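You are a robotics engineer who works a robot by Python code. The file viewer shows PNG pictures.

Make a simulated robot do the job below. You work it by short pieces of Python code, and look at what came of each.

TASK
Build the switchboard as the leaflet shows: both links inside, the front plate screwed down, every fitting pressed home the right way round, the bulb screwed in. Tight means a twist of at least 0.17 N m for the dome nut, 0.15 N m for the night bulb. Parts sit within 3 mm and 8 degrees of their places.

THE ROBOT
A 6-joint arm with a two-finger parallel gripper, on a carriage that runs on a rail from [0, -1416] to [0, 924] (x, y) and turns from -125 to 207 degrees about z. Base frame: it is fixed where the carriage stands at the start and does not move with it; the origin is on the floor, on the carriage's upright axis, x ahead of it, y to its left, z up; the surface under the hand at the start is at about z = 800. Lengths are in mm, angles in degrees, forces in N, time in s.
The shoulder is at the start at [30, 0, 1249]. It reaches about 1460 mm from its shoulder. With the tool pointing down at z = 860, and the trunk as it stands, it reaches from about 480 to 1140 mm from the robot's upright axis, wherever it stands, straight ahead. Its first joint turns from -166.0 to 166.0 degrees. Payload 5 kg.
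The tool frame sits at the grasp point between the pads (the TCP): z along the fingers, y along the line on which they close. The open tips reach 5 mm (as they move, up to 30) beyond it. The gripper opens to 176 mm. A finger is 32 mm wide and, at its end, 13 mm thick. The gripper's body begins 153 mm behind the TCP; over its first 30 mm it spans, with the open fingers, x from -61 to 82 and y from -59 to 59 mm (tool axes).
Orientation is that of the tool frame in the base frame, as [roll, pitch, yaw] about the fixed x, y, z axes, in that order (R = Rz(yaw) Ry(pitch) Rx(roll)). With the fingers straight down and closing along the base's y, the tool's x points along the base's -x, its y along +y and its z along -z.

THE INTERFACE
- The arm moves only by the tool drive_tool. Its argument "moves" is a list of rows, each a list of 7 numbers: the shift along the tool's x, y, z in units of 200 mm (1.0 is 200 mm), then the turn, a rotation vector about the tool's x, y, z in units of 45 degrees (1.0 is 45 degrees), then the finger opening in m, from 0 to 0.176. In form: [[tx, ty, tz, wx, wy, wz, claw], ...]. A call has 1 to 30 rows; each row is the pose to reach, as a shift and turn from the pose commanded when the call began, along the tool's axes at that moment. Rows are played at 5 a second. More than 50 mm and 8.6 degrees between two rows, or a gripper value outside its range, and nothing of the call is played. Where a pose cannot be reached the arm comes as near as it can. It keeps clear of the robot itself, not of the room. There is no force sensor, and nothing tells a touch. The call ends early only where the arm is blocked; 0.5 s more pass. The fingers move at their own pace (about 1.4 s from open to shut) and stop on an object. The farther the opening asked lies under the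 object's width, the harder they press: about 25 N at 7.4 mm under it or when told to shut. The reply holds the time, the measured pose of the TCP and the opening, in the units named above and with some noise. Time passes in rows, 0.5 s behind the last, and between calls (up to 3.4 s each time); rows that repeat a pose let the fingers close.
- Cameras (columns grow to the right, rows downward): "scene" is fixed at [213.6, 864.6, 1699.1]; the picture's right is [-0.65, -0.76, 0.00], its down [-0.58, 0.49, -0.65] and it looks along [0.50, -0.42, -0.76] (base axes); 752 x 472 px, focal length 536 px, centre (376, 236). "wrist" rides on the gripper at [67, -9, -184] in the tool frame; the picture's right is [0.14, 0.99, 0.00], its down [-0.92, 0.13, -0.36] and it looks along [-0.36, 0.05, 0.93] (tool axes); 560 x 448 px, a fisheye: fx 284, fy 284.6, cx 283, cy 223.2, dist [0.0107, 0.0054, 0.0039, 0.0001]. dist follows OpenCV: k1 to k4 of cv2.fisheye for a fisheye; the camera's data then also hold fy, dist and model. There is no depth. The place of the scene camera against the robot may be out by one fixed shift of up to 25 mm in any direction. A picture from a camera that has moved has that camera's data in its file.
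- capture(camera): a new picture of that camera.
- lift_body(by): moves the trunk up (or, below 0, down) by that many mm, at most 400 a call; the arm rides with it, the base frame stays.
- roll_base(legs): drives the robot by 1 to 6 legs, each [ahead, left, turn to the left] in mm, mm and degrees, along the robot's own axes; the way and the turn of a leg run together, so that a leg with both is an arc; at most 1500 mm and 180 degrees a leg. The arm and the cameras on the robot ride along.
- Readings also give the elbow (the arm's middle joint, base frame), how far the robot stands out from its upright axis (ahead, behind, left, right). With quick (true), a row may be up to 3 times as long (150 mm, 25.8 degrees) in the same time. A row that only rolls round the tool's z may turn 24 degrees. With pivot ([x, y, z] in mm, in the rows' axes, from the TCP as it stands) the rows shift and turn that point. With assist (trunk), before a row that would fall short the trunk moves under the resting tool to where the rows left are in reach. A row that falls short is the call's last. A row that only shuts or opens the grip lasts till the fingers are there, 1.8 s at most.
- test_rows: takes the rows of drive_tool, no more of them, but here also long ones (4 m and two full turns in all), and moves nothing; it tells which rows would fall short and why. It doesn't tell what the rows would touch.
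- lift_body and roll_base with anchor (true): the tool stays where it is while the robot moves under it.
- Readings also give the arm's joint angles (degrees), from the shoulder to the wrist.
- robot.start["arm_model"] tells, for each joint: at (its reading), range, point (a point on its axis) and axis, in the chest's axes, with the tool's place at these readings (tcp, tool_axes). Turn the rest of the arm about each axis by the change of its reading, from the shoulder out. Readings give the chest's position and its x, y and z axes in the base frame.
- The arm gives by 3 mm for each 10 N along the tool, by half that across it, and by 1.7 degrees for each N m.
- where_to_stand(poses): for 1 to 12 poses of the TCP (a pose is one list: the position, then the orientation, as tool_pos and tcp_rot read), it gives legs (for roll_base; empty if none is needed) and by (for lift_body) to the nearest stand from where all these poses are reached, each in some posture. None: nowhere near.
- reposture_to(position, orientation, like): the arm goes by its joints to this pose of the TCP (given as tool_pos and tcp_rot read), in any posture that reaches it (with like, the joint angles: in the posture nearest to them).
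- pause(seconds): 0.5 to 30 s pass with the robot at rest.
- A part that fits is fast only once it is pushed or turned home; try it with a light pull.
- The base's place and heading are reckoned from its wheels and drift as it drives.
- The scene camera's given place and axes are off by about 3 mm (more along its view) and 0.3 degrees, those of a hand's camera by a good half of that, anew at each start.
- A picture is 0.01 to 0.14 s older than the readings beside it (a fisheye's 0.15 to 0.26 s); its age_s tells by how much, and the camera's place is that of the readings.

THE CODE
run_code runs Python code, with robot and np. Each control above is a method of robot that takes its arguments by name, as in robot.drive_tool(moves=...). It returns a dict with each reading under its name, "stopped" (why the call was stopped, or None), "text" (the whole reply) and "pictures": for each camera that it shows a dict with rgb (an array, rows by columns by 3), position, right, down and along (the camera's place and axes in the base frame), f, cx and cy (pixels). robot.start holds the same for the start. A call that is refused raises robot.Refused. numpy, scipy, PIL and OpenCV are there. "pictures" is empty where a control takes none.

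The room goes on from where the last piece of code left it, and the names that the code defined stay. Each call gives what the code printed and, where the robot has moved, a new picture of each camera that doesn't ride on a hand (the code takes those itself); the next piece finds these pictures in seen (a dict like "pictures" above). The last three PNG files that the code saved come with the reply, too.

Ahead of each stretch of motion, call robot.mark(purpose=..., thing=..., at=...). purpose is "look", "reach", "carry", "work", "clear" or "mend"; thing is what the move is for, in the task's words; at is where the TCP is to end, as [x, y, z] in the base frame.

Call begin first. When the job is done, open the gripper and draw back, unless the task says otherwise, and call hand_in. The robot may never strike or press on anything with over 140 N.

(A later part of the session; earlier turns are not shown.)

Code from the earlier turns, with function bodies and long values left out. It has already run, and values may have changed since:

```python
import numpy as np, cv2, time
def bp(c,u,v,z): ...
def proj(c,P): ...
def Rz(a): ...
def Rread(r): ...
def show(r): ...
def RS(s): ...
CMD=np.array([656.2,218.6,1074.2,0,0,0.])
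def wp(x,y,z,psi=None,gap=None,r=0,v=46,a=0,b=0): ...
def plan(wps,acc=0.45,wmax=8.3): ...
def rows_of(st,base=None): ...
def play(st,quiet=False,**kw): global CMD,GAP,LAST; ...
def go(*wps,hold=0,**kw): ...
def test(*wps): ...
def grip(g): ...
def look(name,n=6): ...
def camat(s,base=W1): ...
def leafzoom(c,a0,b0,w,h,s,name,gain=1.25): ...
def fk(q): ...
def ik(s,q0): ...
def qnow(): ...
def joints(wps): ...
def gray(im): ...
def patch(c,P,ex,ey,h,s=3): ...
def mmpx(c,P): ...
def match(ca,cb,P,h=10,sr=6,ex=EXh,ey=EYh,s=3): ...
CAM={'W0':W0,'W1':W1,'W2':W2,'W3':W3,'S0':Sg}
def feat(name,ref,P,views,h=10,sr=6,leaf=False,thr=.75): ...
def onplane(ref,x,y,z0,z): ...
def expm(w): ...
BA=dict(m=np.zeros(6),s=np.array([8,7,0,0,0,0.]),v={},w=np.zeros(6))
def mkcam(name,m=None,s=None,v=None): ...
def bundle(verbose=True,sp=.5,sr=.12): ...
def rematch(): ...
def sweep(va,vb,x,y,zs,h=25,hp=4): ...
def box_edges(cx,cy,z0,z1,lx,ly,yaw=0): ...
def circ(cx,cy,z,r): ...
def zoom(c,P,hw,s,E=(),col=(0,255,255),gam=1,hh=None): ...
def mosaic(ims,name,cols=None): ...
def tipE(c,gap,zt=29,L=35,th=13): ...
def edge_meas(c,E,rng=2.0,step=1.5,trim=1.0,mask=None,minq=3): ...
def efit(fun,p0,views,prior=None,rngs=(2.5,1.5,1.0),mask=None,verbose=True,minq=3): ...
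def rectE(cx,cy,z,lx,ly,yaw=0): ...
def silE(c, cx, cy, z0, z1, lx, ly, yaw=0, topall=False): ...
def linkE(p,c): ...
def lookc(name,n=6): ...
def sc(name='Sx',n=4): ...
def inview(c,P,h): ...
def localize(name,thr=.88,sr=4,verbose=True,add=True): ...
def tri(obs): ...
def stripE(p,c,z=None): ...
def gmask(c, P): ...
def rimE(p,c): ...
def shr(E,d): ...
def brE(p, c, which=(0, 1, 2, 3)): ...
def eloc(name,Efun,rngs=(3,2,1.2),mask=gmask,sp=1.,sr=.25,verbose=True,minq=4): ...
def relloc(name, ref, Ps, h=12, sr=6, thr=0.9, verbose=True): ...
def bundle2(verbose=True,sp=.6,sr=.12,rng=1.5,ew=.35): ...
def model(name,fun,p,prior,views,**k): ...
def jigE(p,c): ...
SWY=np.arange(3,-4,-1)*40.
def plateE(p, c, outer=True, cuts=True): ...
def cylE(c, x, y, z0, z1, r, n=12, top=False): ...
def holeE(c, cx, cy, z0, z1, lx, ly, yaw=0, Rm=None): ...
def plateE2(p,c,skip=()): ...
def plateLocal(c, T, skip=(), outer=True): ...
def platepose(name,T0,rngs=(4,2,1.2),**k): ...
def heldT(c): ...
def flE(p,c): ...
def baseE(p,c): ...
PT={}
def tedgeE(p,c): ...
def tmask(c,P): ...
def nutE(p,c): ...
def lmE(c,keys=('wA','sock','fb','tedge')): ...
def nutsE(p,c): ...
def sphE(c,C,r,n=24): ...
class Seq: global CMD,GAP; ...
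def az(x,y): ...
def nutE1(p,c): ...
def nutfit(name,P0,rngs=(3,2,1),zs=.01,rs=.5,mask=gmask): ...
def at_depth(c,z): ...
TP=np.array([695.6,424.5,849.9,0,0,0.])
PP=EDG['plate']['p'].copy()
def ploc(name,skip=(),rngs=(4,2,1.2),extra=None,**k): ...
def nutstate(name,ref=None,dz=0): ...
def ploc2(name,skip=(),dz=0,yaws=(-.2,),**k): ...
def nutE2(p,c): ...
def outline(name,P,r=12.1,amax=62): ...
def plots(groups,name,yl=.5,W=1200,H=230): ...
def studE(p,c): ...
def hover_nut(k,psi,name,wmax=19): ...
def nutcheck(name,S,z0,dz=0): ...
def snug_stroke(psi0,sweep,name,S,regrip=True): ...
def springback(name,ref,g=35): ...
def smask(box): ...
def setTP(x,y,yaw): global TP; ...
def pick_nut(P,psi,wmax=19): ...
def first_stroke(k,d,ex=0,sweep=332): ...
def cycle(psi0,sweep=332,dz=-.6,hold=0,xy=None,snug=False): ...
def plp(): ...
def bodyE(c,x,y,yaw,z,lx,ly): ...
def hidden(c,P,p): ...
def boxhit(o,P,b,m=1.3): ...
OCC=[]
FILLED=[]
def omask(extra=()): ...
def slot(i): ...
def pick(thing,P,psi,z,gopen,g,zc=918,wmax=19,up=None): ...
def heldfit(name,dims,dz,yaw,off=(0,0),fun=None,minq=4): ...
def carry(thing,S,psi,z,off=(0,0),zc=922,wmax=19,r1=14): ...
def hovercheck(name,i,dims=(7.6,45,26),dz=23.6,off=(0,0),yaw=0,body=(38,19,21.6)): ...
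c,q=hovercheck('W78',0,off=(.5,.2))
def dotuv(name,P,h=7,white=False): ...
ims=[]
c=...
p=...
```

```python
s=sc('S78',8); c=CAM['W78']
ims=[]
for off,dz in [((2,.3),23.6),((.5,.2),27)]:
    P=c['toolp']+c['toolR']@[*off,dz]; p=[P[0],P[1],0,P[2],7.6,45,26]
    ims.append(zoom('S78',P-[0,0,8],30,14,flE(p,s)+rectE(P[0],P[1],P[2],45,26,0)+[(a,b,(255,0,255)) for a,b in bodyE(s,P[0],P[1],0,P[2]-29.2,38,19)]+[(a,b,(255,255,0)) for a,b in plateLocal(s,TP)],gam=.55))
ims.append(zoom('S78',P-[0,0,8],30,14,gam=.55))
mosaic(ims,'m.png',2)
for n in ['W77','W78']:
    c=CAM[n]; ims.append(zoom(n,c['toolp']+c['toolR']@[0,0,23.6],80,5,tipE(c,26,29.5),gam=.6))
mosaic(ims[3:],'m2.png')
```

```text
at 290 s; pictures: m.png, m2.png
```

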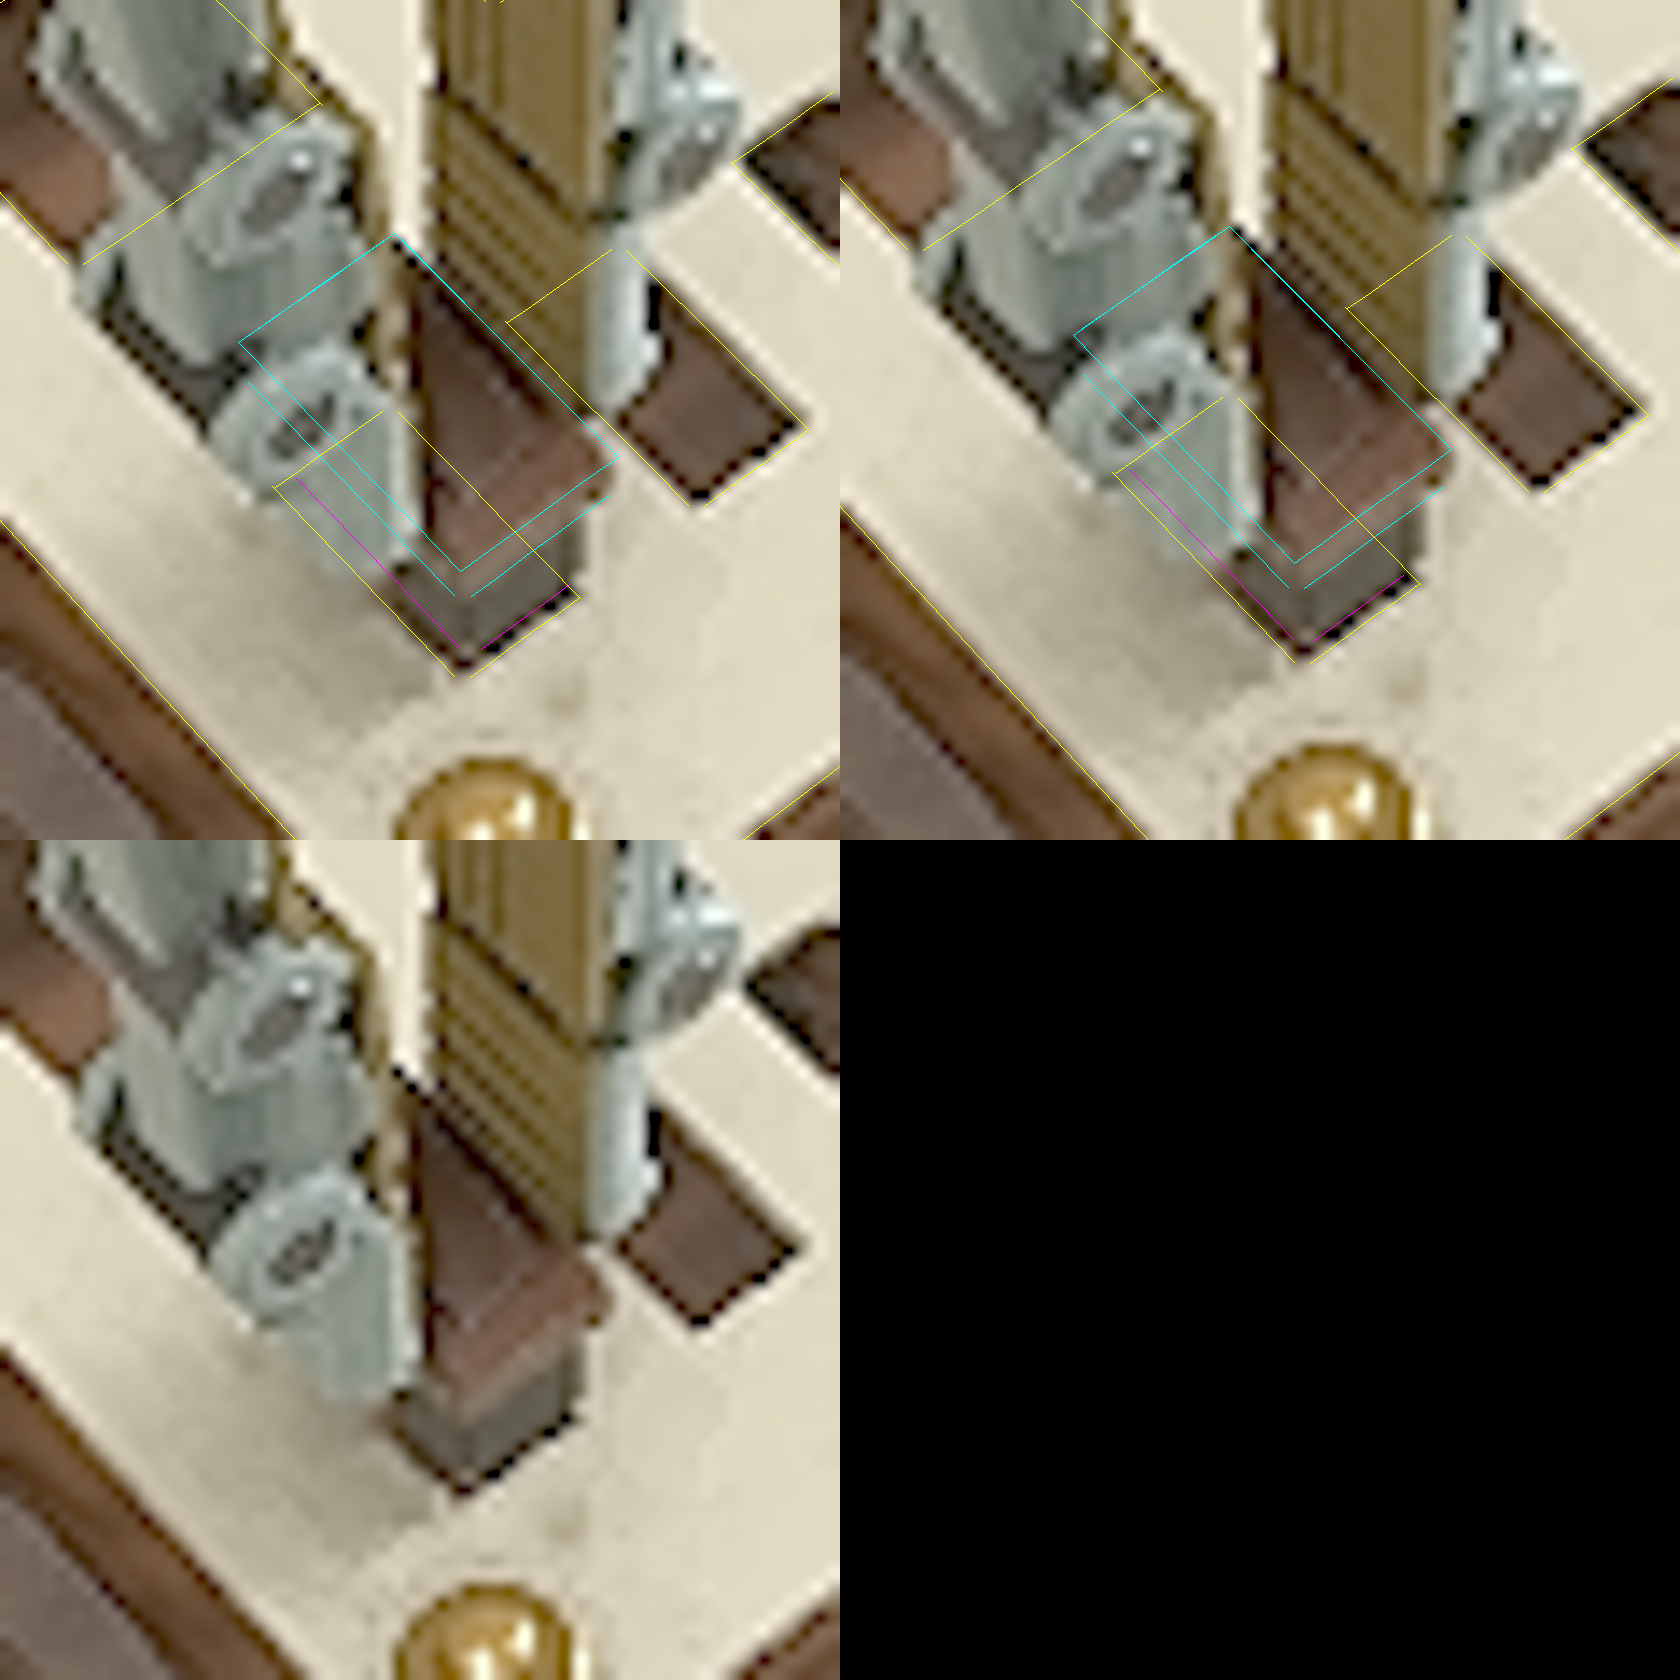

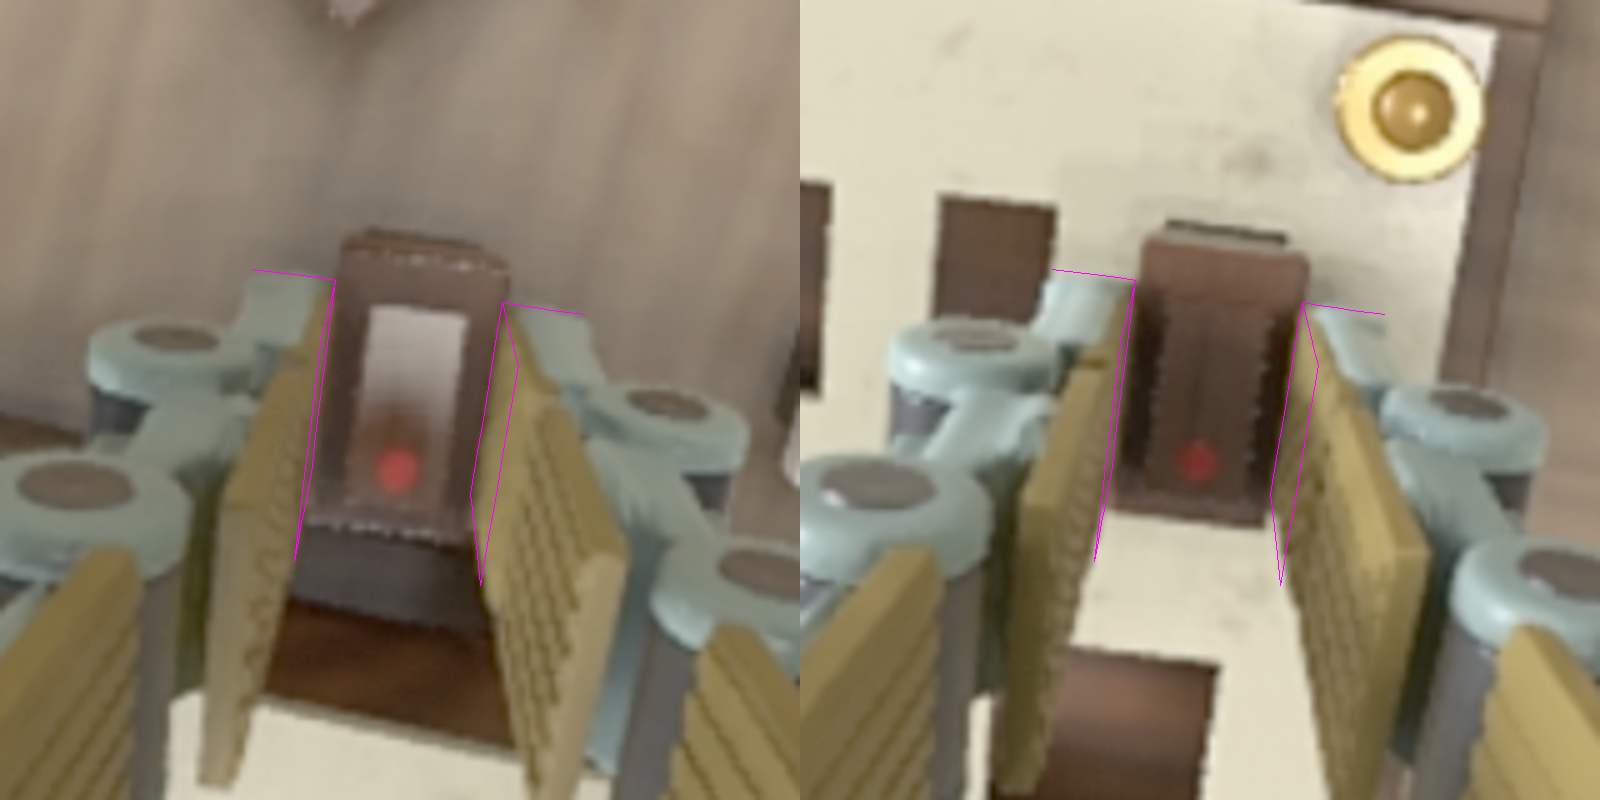

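```python
def insert(thing,d,dyaw,zseat,press=6.2,v=12):
    X,Y=CMD[0]+d[0],CMD[1]+d[1]; ps=CMD[3]+dyaw
    robot.mark(purpose='work',thing=thing,at=[X,Y,zseat])
    Seq().go(wp(X,Y,CMD[2]-1,ps,r=.8,v=3),wp(X,Y,CMD[2]-6,ps,r=.5,v=5),wp(X,Y,zseat+3,ps,r=.5,v=v),wp(X,Y,zseat-press,ps,v=4)).hold(2).run()
def state(name,i,dims=(7.6,45,26),dz=23.6,off=(0,0),yaw=0,dot=None,show=True,dz0=0):
    c=lookc(name); S=slot(i)
    hb=[(S[0],S[1],yaw,849,849.9+dims[0]+3,dims[1],dims[2])]
    c=ploc2(name,skip=tuple(FILLED)+(i,),dz=dz0,yaws=(0,),mask=omask(hb))
    print('tool',c['toolp'],'cmd z',CMD[2],'give',c['toolp'][2]-CMD[2])
    if dot is not None:
        P=np.r_[S,849.9+dims[0]+dot[2]]+[dot[0],dot[1],0]; uv=dotuv(name,P,white=len(dot)>3); print('dot uv',uv,'at seat height ->',bp(c,*uv,P[2])-P)
    p=[S[0],S[1],TP[5]+yaw,849.9+dims[0],*dims]
    if show: mosaic([zoom(name,[S[0],S[1],857],50,8,flE(p,c),gam=.7),zoom(name,[S[0],S[1],857],195,2,plateLocal(c,TP))],'m.png')
    return c
insert('brown switch',(.1,.8),-.2,881.7)
c=state('W79',0,dot=(9,0,8),dz0=5)
s=sc('S79',8); S=slot(0); p=[S[0],S[1],0,857.5,7.6,45,26]
mosaic([zoom('S79',[*S,855],30,14,flE(p,s)+rectE(S[0],S[1],857.5,45,26,0),gam=.55),zoom('S79',[*S,855],30,14,gam=.55)],'m2.png')
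```

```text
rows 8 t 291.3 cmd [645.9 544.5 875.5  -0.6   0.    0. ] err [ 1.  -1.4  8. ] rot err [ 0.   0.4 -0.2] gap 26.1 J [-12.2, 31.3, 0.0, 121.1, 0.2, 28.0, 12.6] chest z 1081.6
W79 585 edge pts, med 0.15 corr [ 1.05 -0.74  7.63  0.08  0.16 -0.21]
tool [647.  543.7 883.1] cmd z 875.5 give 7.6335549041345985
dot uv [280.1 218. ] at seat height -> [ 0.5 -0.1  0. ]
at 291 s; pictures: scene, m.png, m2.png
```

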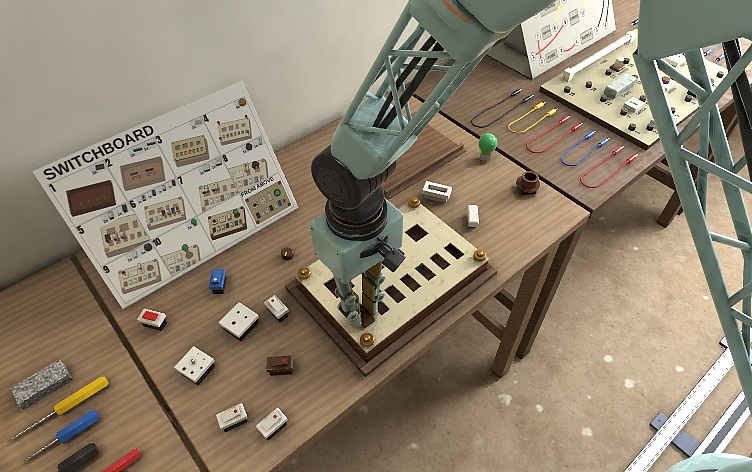

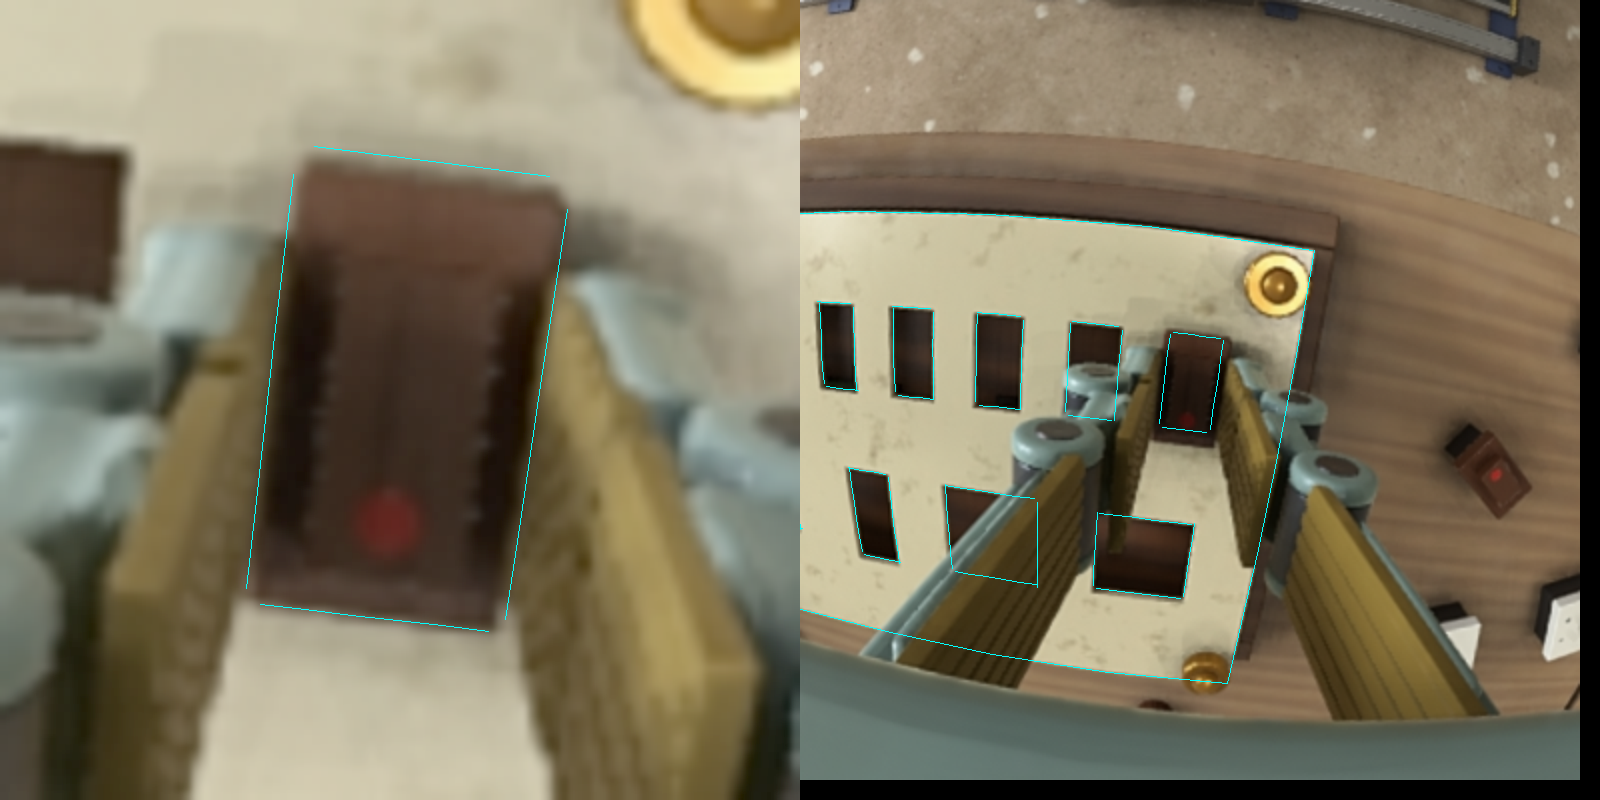

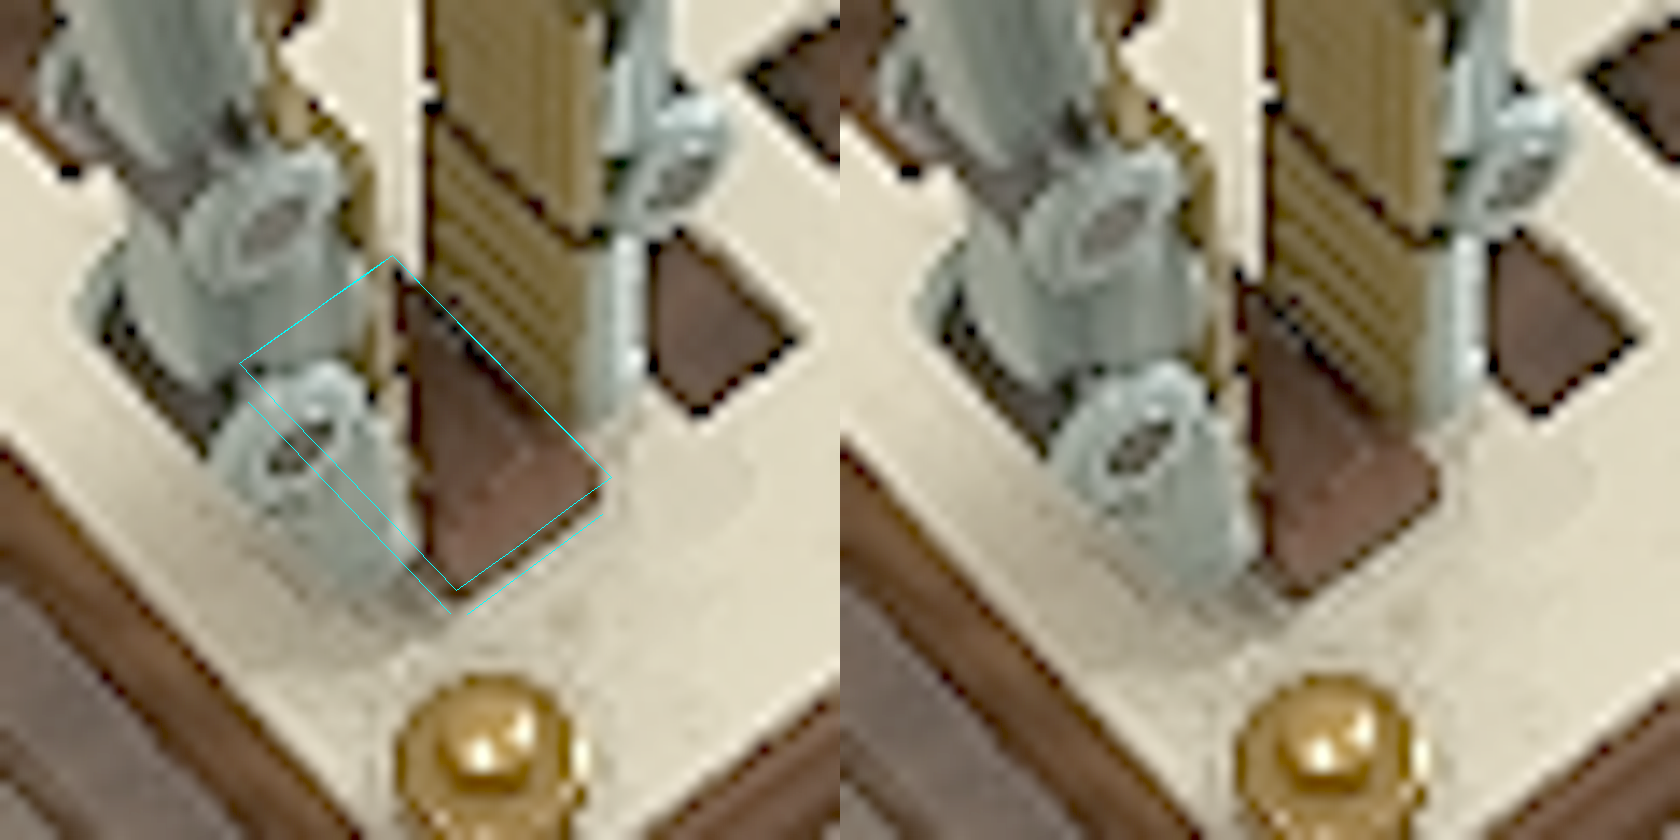

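```python
Seq().go(wp(CMD[0],CMD[1],885.4,v=6)).hold(2).run()
c=state('W80',0,dot=(9,0,8),dz0=-2)
relloc('W80','W79',plp());
s=sc('S80',8); S=slot(0); p=[S[0],S[1],0,857.5,7.6,45,26]
mosaic([zoom('S80',[*S,855],30,14,flE(p,s)+rectE(S[0],S[1],857.5,45,26,0),gam=.55),zoom('S80',[*S,855],30,14,gam=.55)],'m2.png')
```

```text
rows 4 t 292.2 cmd [645.9 544.5 885.4  -0.6   0.    0. ] err [-0.6 -1.3 -1.1] rot err [-0.2  0.2 -0.1] gap 26.1 J [-12.3, 31.1, 0.0, 121.4, -0.1, 27.6, 12.9] chest z 1080.7
W80 585 edge pts, med 0.16 corr [ 0.84 -0.65 -2.04 -0.01 -0.04 -0.29]
tool [646.7 543.8 883.4] cmd z 885.4 give -2.044712333556845
dot uv [280.2 218. ] at seat height -> [ 0.5 -0.   0. ]
W80 5 patches med 0.07 give vs W79 [-0.43 -0.02 -8.79  0.2  -0.36 -0.02] moved [-0.43 -0.02  1.11]
at 292 s; pictures: scene, m.png, m2.png
```

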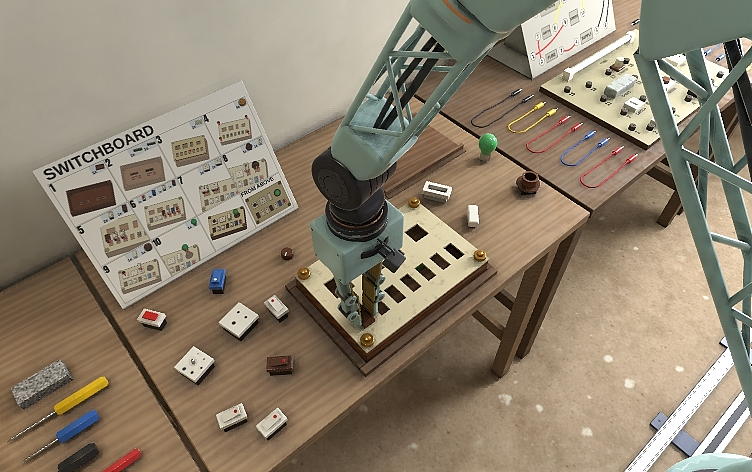

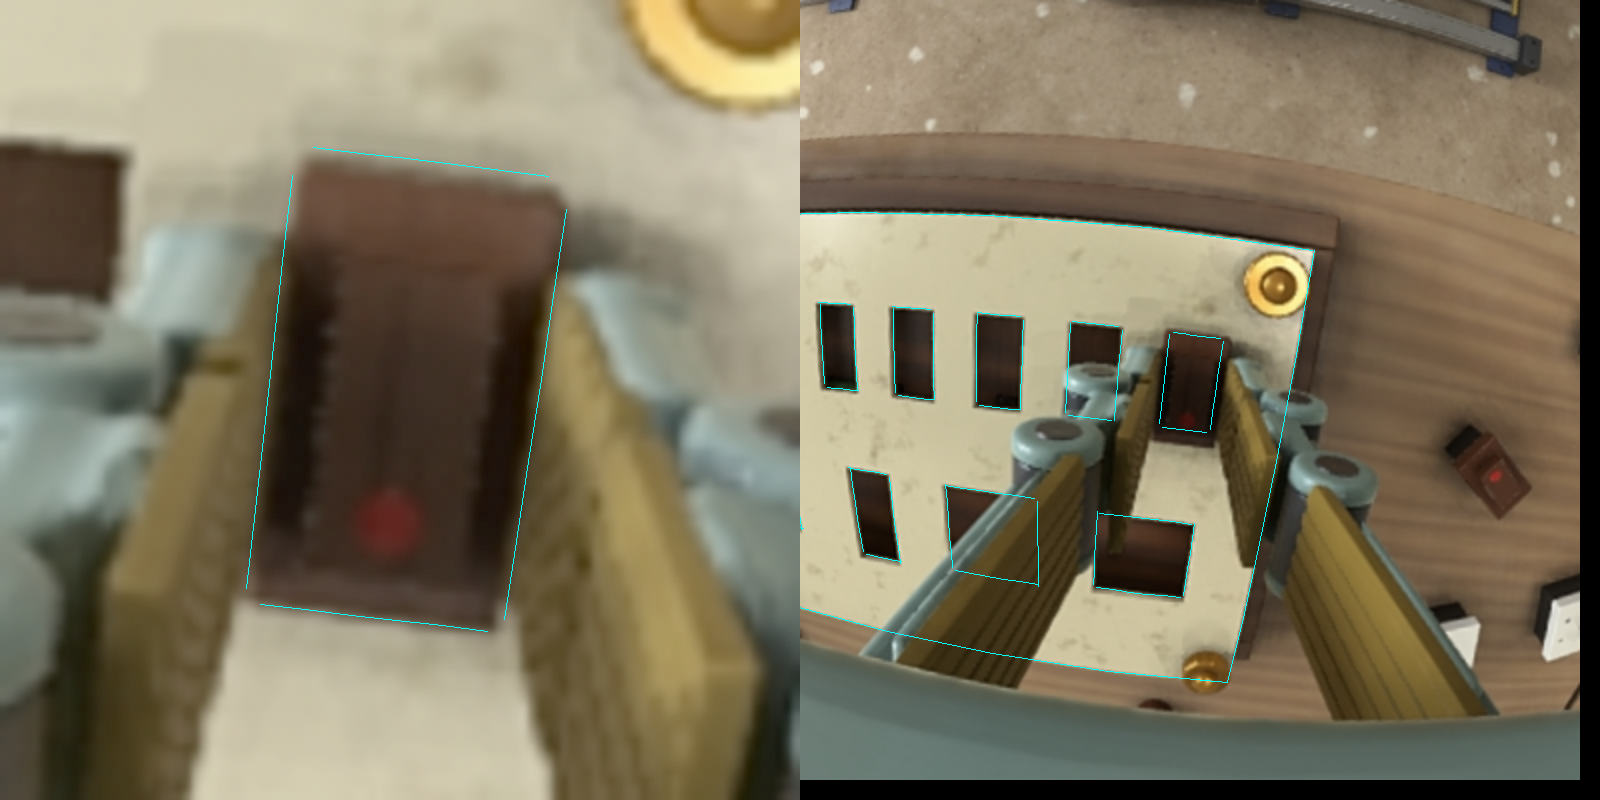

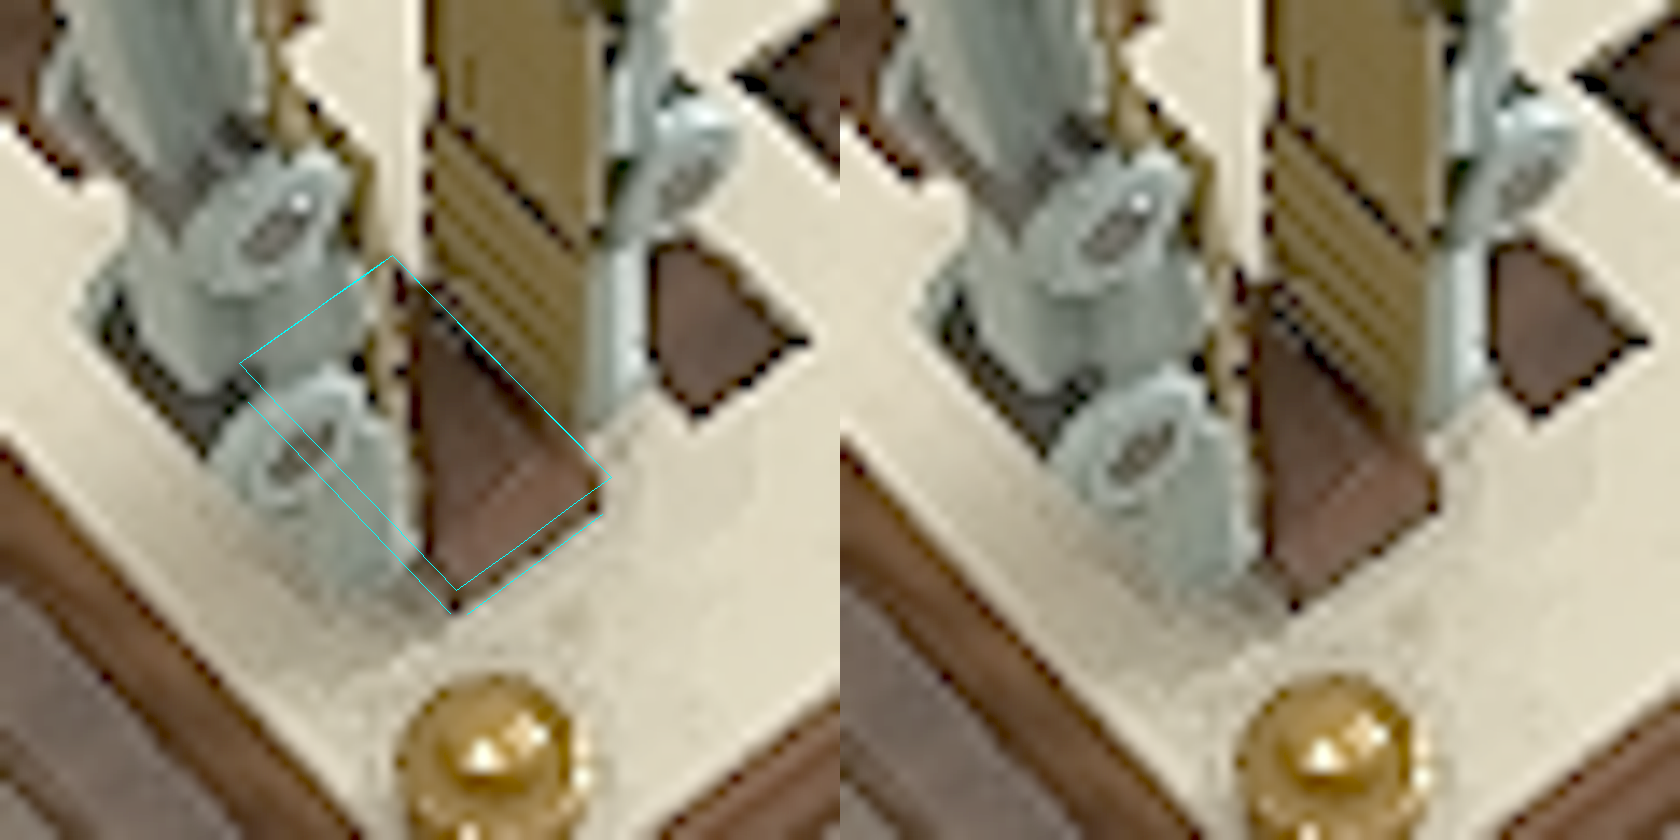

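```python
def release(thing,g,zc=918):
    robot.mark(purpose='clear',thing=thing,at=[CMD[0],CMD[1],zc]); 
    Seq().grip(g).run(quiet=True)
def done(i,dims=(7.6,45,26),h=8):
    S=slot(i); FILLED.append(i); OCC.append((S[0],S[1],0,849,849.9+dims[0]+1,dims[1],dims[2]))
release('brown switch',36); done(0)
p=PT['wA']
pick('white switch',p,p[2]-90,852.5,57,36,zc=918)
c=lookc('W81')
q=efit(flE,p,['W81'],prior=[5,5,5,.05,.05,.05,.05],minq=4)
print(c['toolR'].T@(np.r_[q[:2],q[3]]-c['toolp']))
print(dotuv('W81',np.r_[q[:2],837.2]+Rz(q[2])@[9,0,0]))
mosaic([zoom('W81',[p[0],p[1],828],55,7,flE(q,c)+tipE(c,45,29.5),gam=.8),zoom('W81',[p[0],p[1],828],200,2)],'m.png')
```

```text
rows 11 t 295.6 cmd [782.8 645.9 852.5 -87.9   0.    0. ] err [ 0.  -0.6  0.9] rot err [-0.1  0.1  0.1] gap 44.7 J [-17.4, 42.0, 0.0, 100.7, 0.0, 37.4, 105.2] chest z 1080.9
fit [782.86 646.74   2.24 829.26   7.61  45.02  26.04] sd [0.06 0.04 0.15 0.05 0.05 0.05 0.04] [(100, 0.19)]
[ 0.8  0.1 23.2]
[293.3 209.4]
at 296 s; pictures: scene, m.png
```

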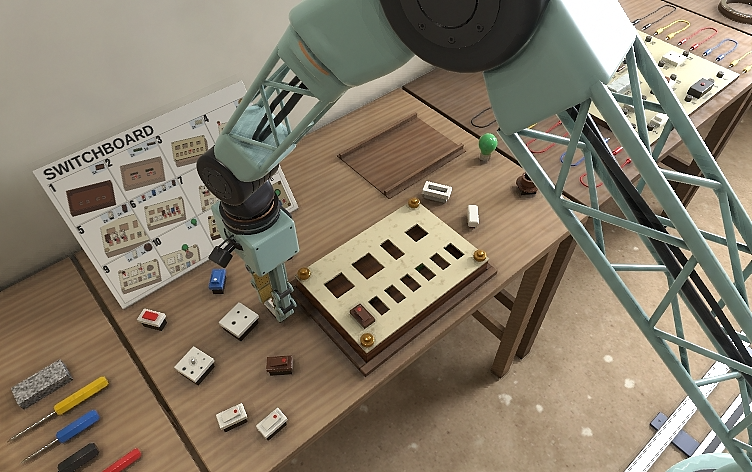

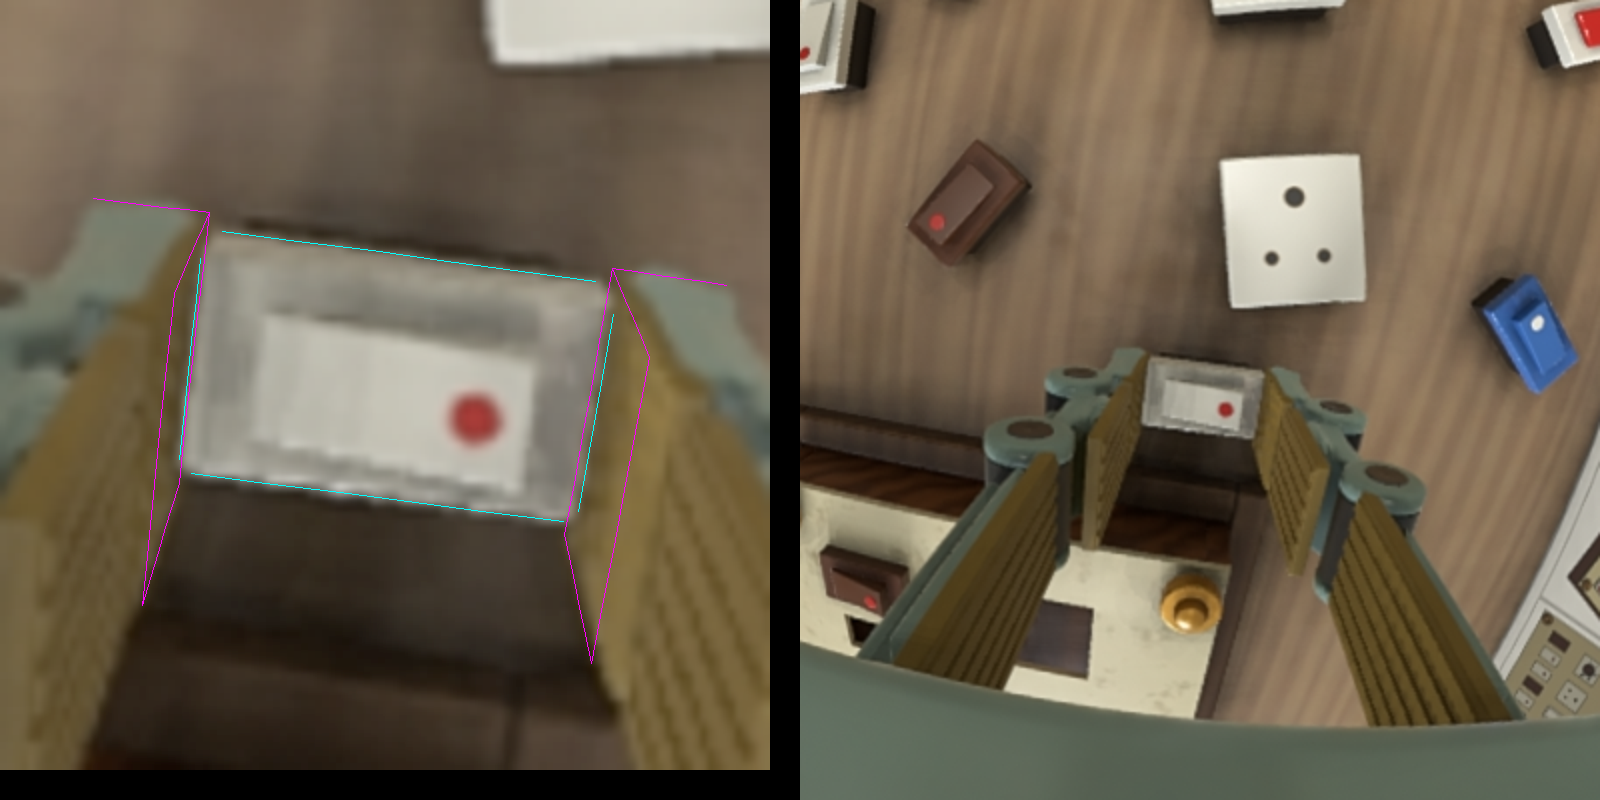

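```python
def scplate(name,skip=None,verbose=False):
    f=lambda p,c: plateLocal(c,np.array([p[0],p[1],849.9,0,0,p[2]]),tuple(FILLED) if skip is None else skip)
    return efit(f,[TP[0],TP[1],TP[5]],[name],prior=[3,3,2],mask=omask(),minq=15,verbose=verbose)
s=sc('S81',6)
with np.printoptions(precision=2):
    for n in ['S77','S78','S79','S80','S81']: print(n,scplate(n))
S=slot(0); q=efit(flE,[*S,0,857.5,7.6,45,26],['S81'],prior=[3,3,3,.01,.01,.01,.01],minq=6)
mosaic([zoom('S81',[*S,855],30,14,flE(q,s)+plateLocal(s,TP),gam=.55),zoom('S81',[*S,855],30,14,gam=.55)],'m2.png')
```

```text
S77 [695.83 423.42  -0.06]
S78 [696.09 423.45  -0.02]
S79 [696.07 423.47  -0.01]
S80 [695.56 423.59   0.1 ]
S81 [695.64 423.54   0.08]
fit [645.48 543.68  -0.56 857.5    7.6   45.    26.  ] sd [0.18 0.13 0.56 0.01 0.01 0.01 0.01] [(36, 0.15)]
at 296 s; pictures: m2.png
```

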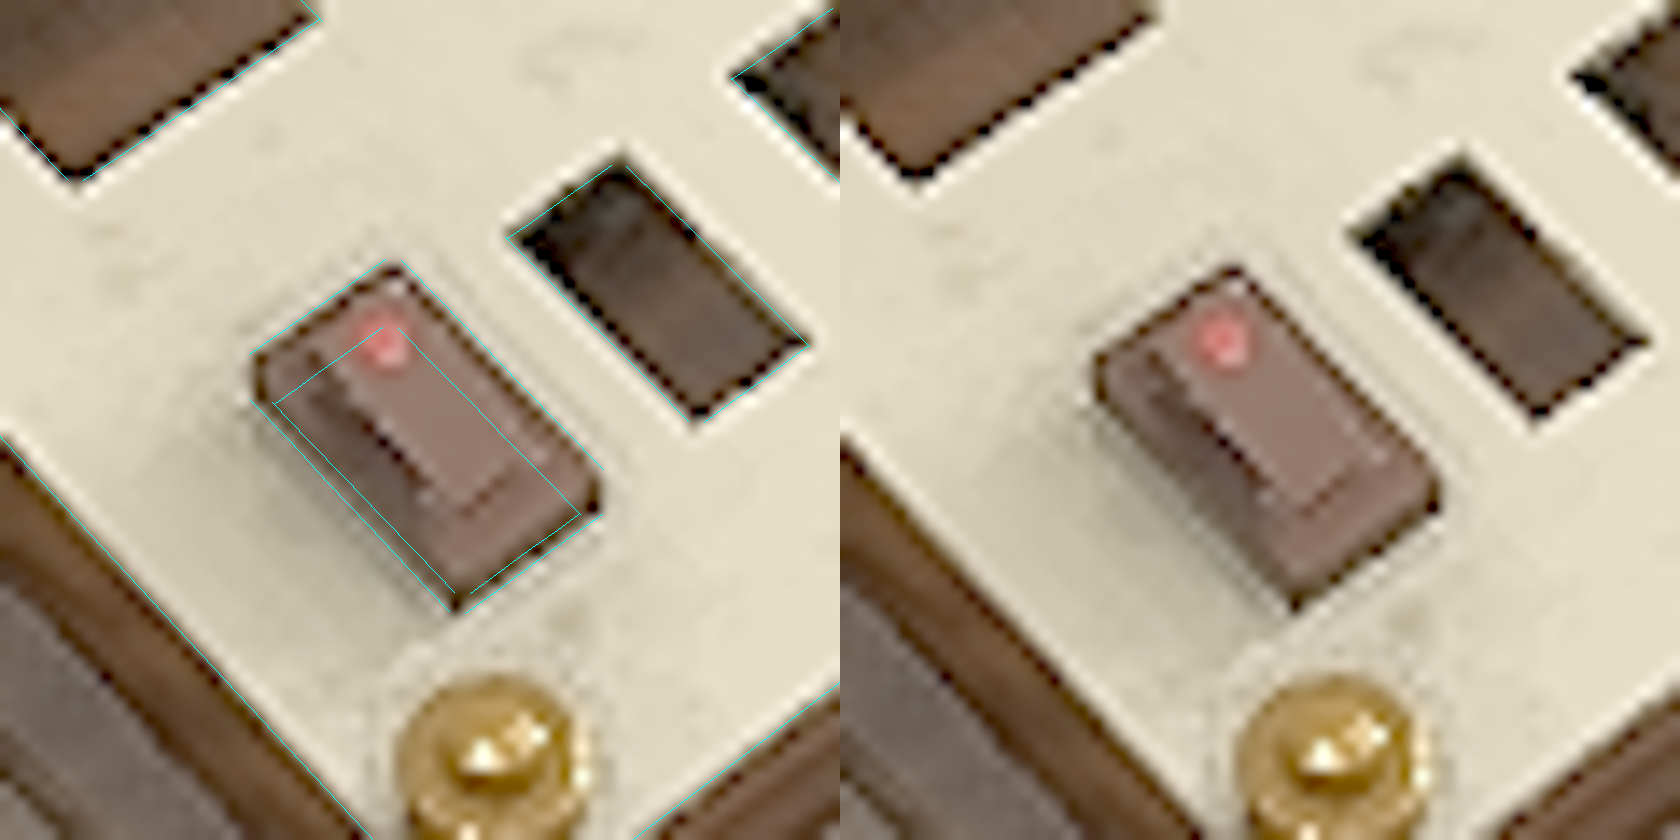

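```python
setTP(695.4,423.8,.08)
carry('white switch',slot(1),-90,907.5,off=(1.2,.1),zc=936)
c,q=hovercheck('W82',1,off=(.8,.1),dz=23.3)
P=np.r_[q[:2],q[3]+8]+[9,0,0]; uv=dotuv('W82',P); print('dot',uv,bp(c,*uv,P[2])-P)
S=slot(0); P=np.r_[S,865.5]+[9,0,0]; uv=dotuv('W82',P); print('dot0',uv,bp(c,*uv,P[2])-P)
BA['v']['W80']=np.array([.84,-.65,-2.04,0,0,-.29]); ploc2('W80',skip=(0,),dz=-2,yaws=(0,),mask=omask())
print(tri({n:dotuv(n,P) for n in ['W80','W82']})-P)
```

```text
rows 12 t 298.2 cmd [644.9 502.5 907.5 -90.    0.    0. ] err [-0.7 -1.   0.3] rot err [-0.1 -0.2 -0.1] gap 44.7 J [-8.6, 28.7, 0.0, 122.1, -0.2, 29.1, 98.7] chest z 1080.8
W82 368 edge pts, med 0.13 corr [ 0.01 -0.55 -0.85 -0.35 -0.02 -0.21]
fit [645.34 502.57  -0.27 883.34   7.6   44.97  26.  ] sd [0.07 0.04 0.15 0.05 0.05 0.05 0.04] [(85, 0.18)]
held [ 0.7  0.4 23.3] to go [-0.4  1.2] dyaw 0.35110390274782505 top above plate 33.444097240491715
dot [293.5 209.4] [-0.5  0.2  0. ]
dot0 [300.3 151. ] [ 0.3 -0.3  0. ]
W80 585 edge pts, med 0.16 corr [ 0.47 -0.8  -2.05 -0.02 -0.04 -0.11]
[ 0.2 -0.1  1. ]
at 298 s; pictures: scene, m.png
```

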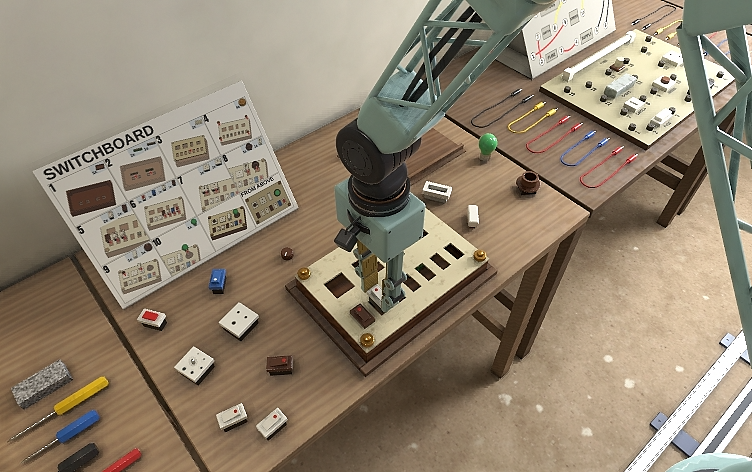

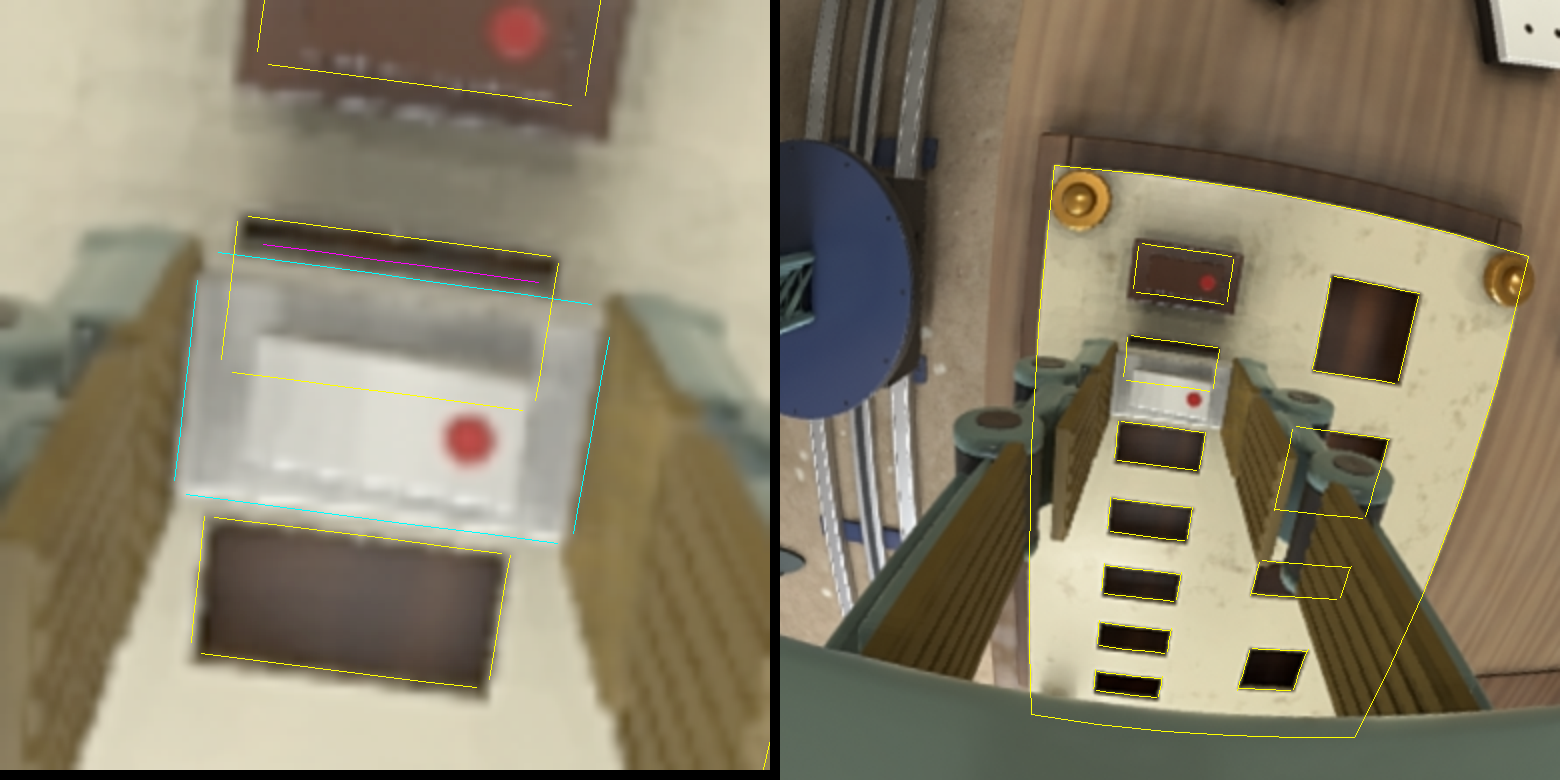

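```python
def partsE(c,keys):
    E=[]
    for k in keys: E+=flE(PT[k],c)
    return E
BA['v']['W81']=np.zeros(6)
c1=eloc('W81',lambda c:plateLocal(c,TP,(0,))+partsE(c,['bB','bl','sock','wC','ind']),rngs=(3,2,1.2),mask=omask(),minq=8)
S=slot(0); P=np.r_[S,865.5]+[9,0,0]
for vs in (['W81','W82'],['W80','W82'],['W80','W81','W82']): print(vs,tri({n:dotuv(n,P,h=5) for n in vs})-P)
p=[*S,0,857.5,7.6,45,26]
q=efit(flE,p,['W81','W82'],prior=[3,3,3,3,.01,.01,.01],minq=6,mask=gmask)
mosaic([zoom('W81',[*S,855],30,14,flE(p,c1)+rectE(*S,857.5,45,26,0)+plateLocal(c1,TP,(0,)),gam=.55),zoom('W81',[*S,855],30,14,gam=.55),zoom('W82',[*S,855],35,12,flE(p,CAM['W82']),gam=.55),zoom('W82',[*S,855],35,12,gam=.55)],'m2.png',2)
```

```text
W81 419 edge pts, med 0.19 corr [-0.12 -0.04  2.16 -0.37  0.28 -0.1 ]
['W81', 'W82'] [-0.   0.1  2.2]
['W80', 'W82'] [ 0.2 -0.1  1. ]
['W80', 'W81', 'W82'] [-0.1 -0.   2.1]
fit [645.32 543.49  -0.83 857.83   7.6   45.    26.  ] sd [0.05 0.05 0.19 0.43 0.01 0.01 0.01] [0, (77, 0.15)]
at 298 s; pictures: m2.png
```

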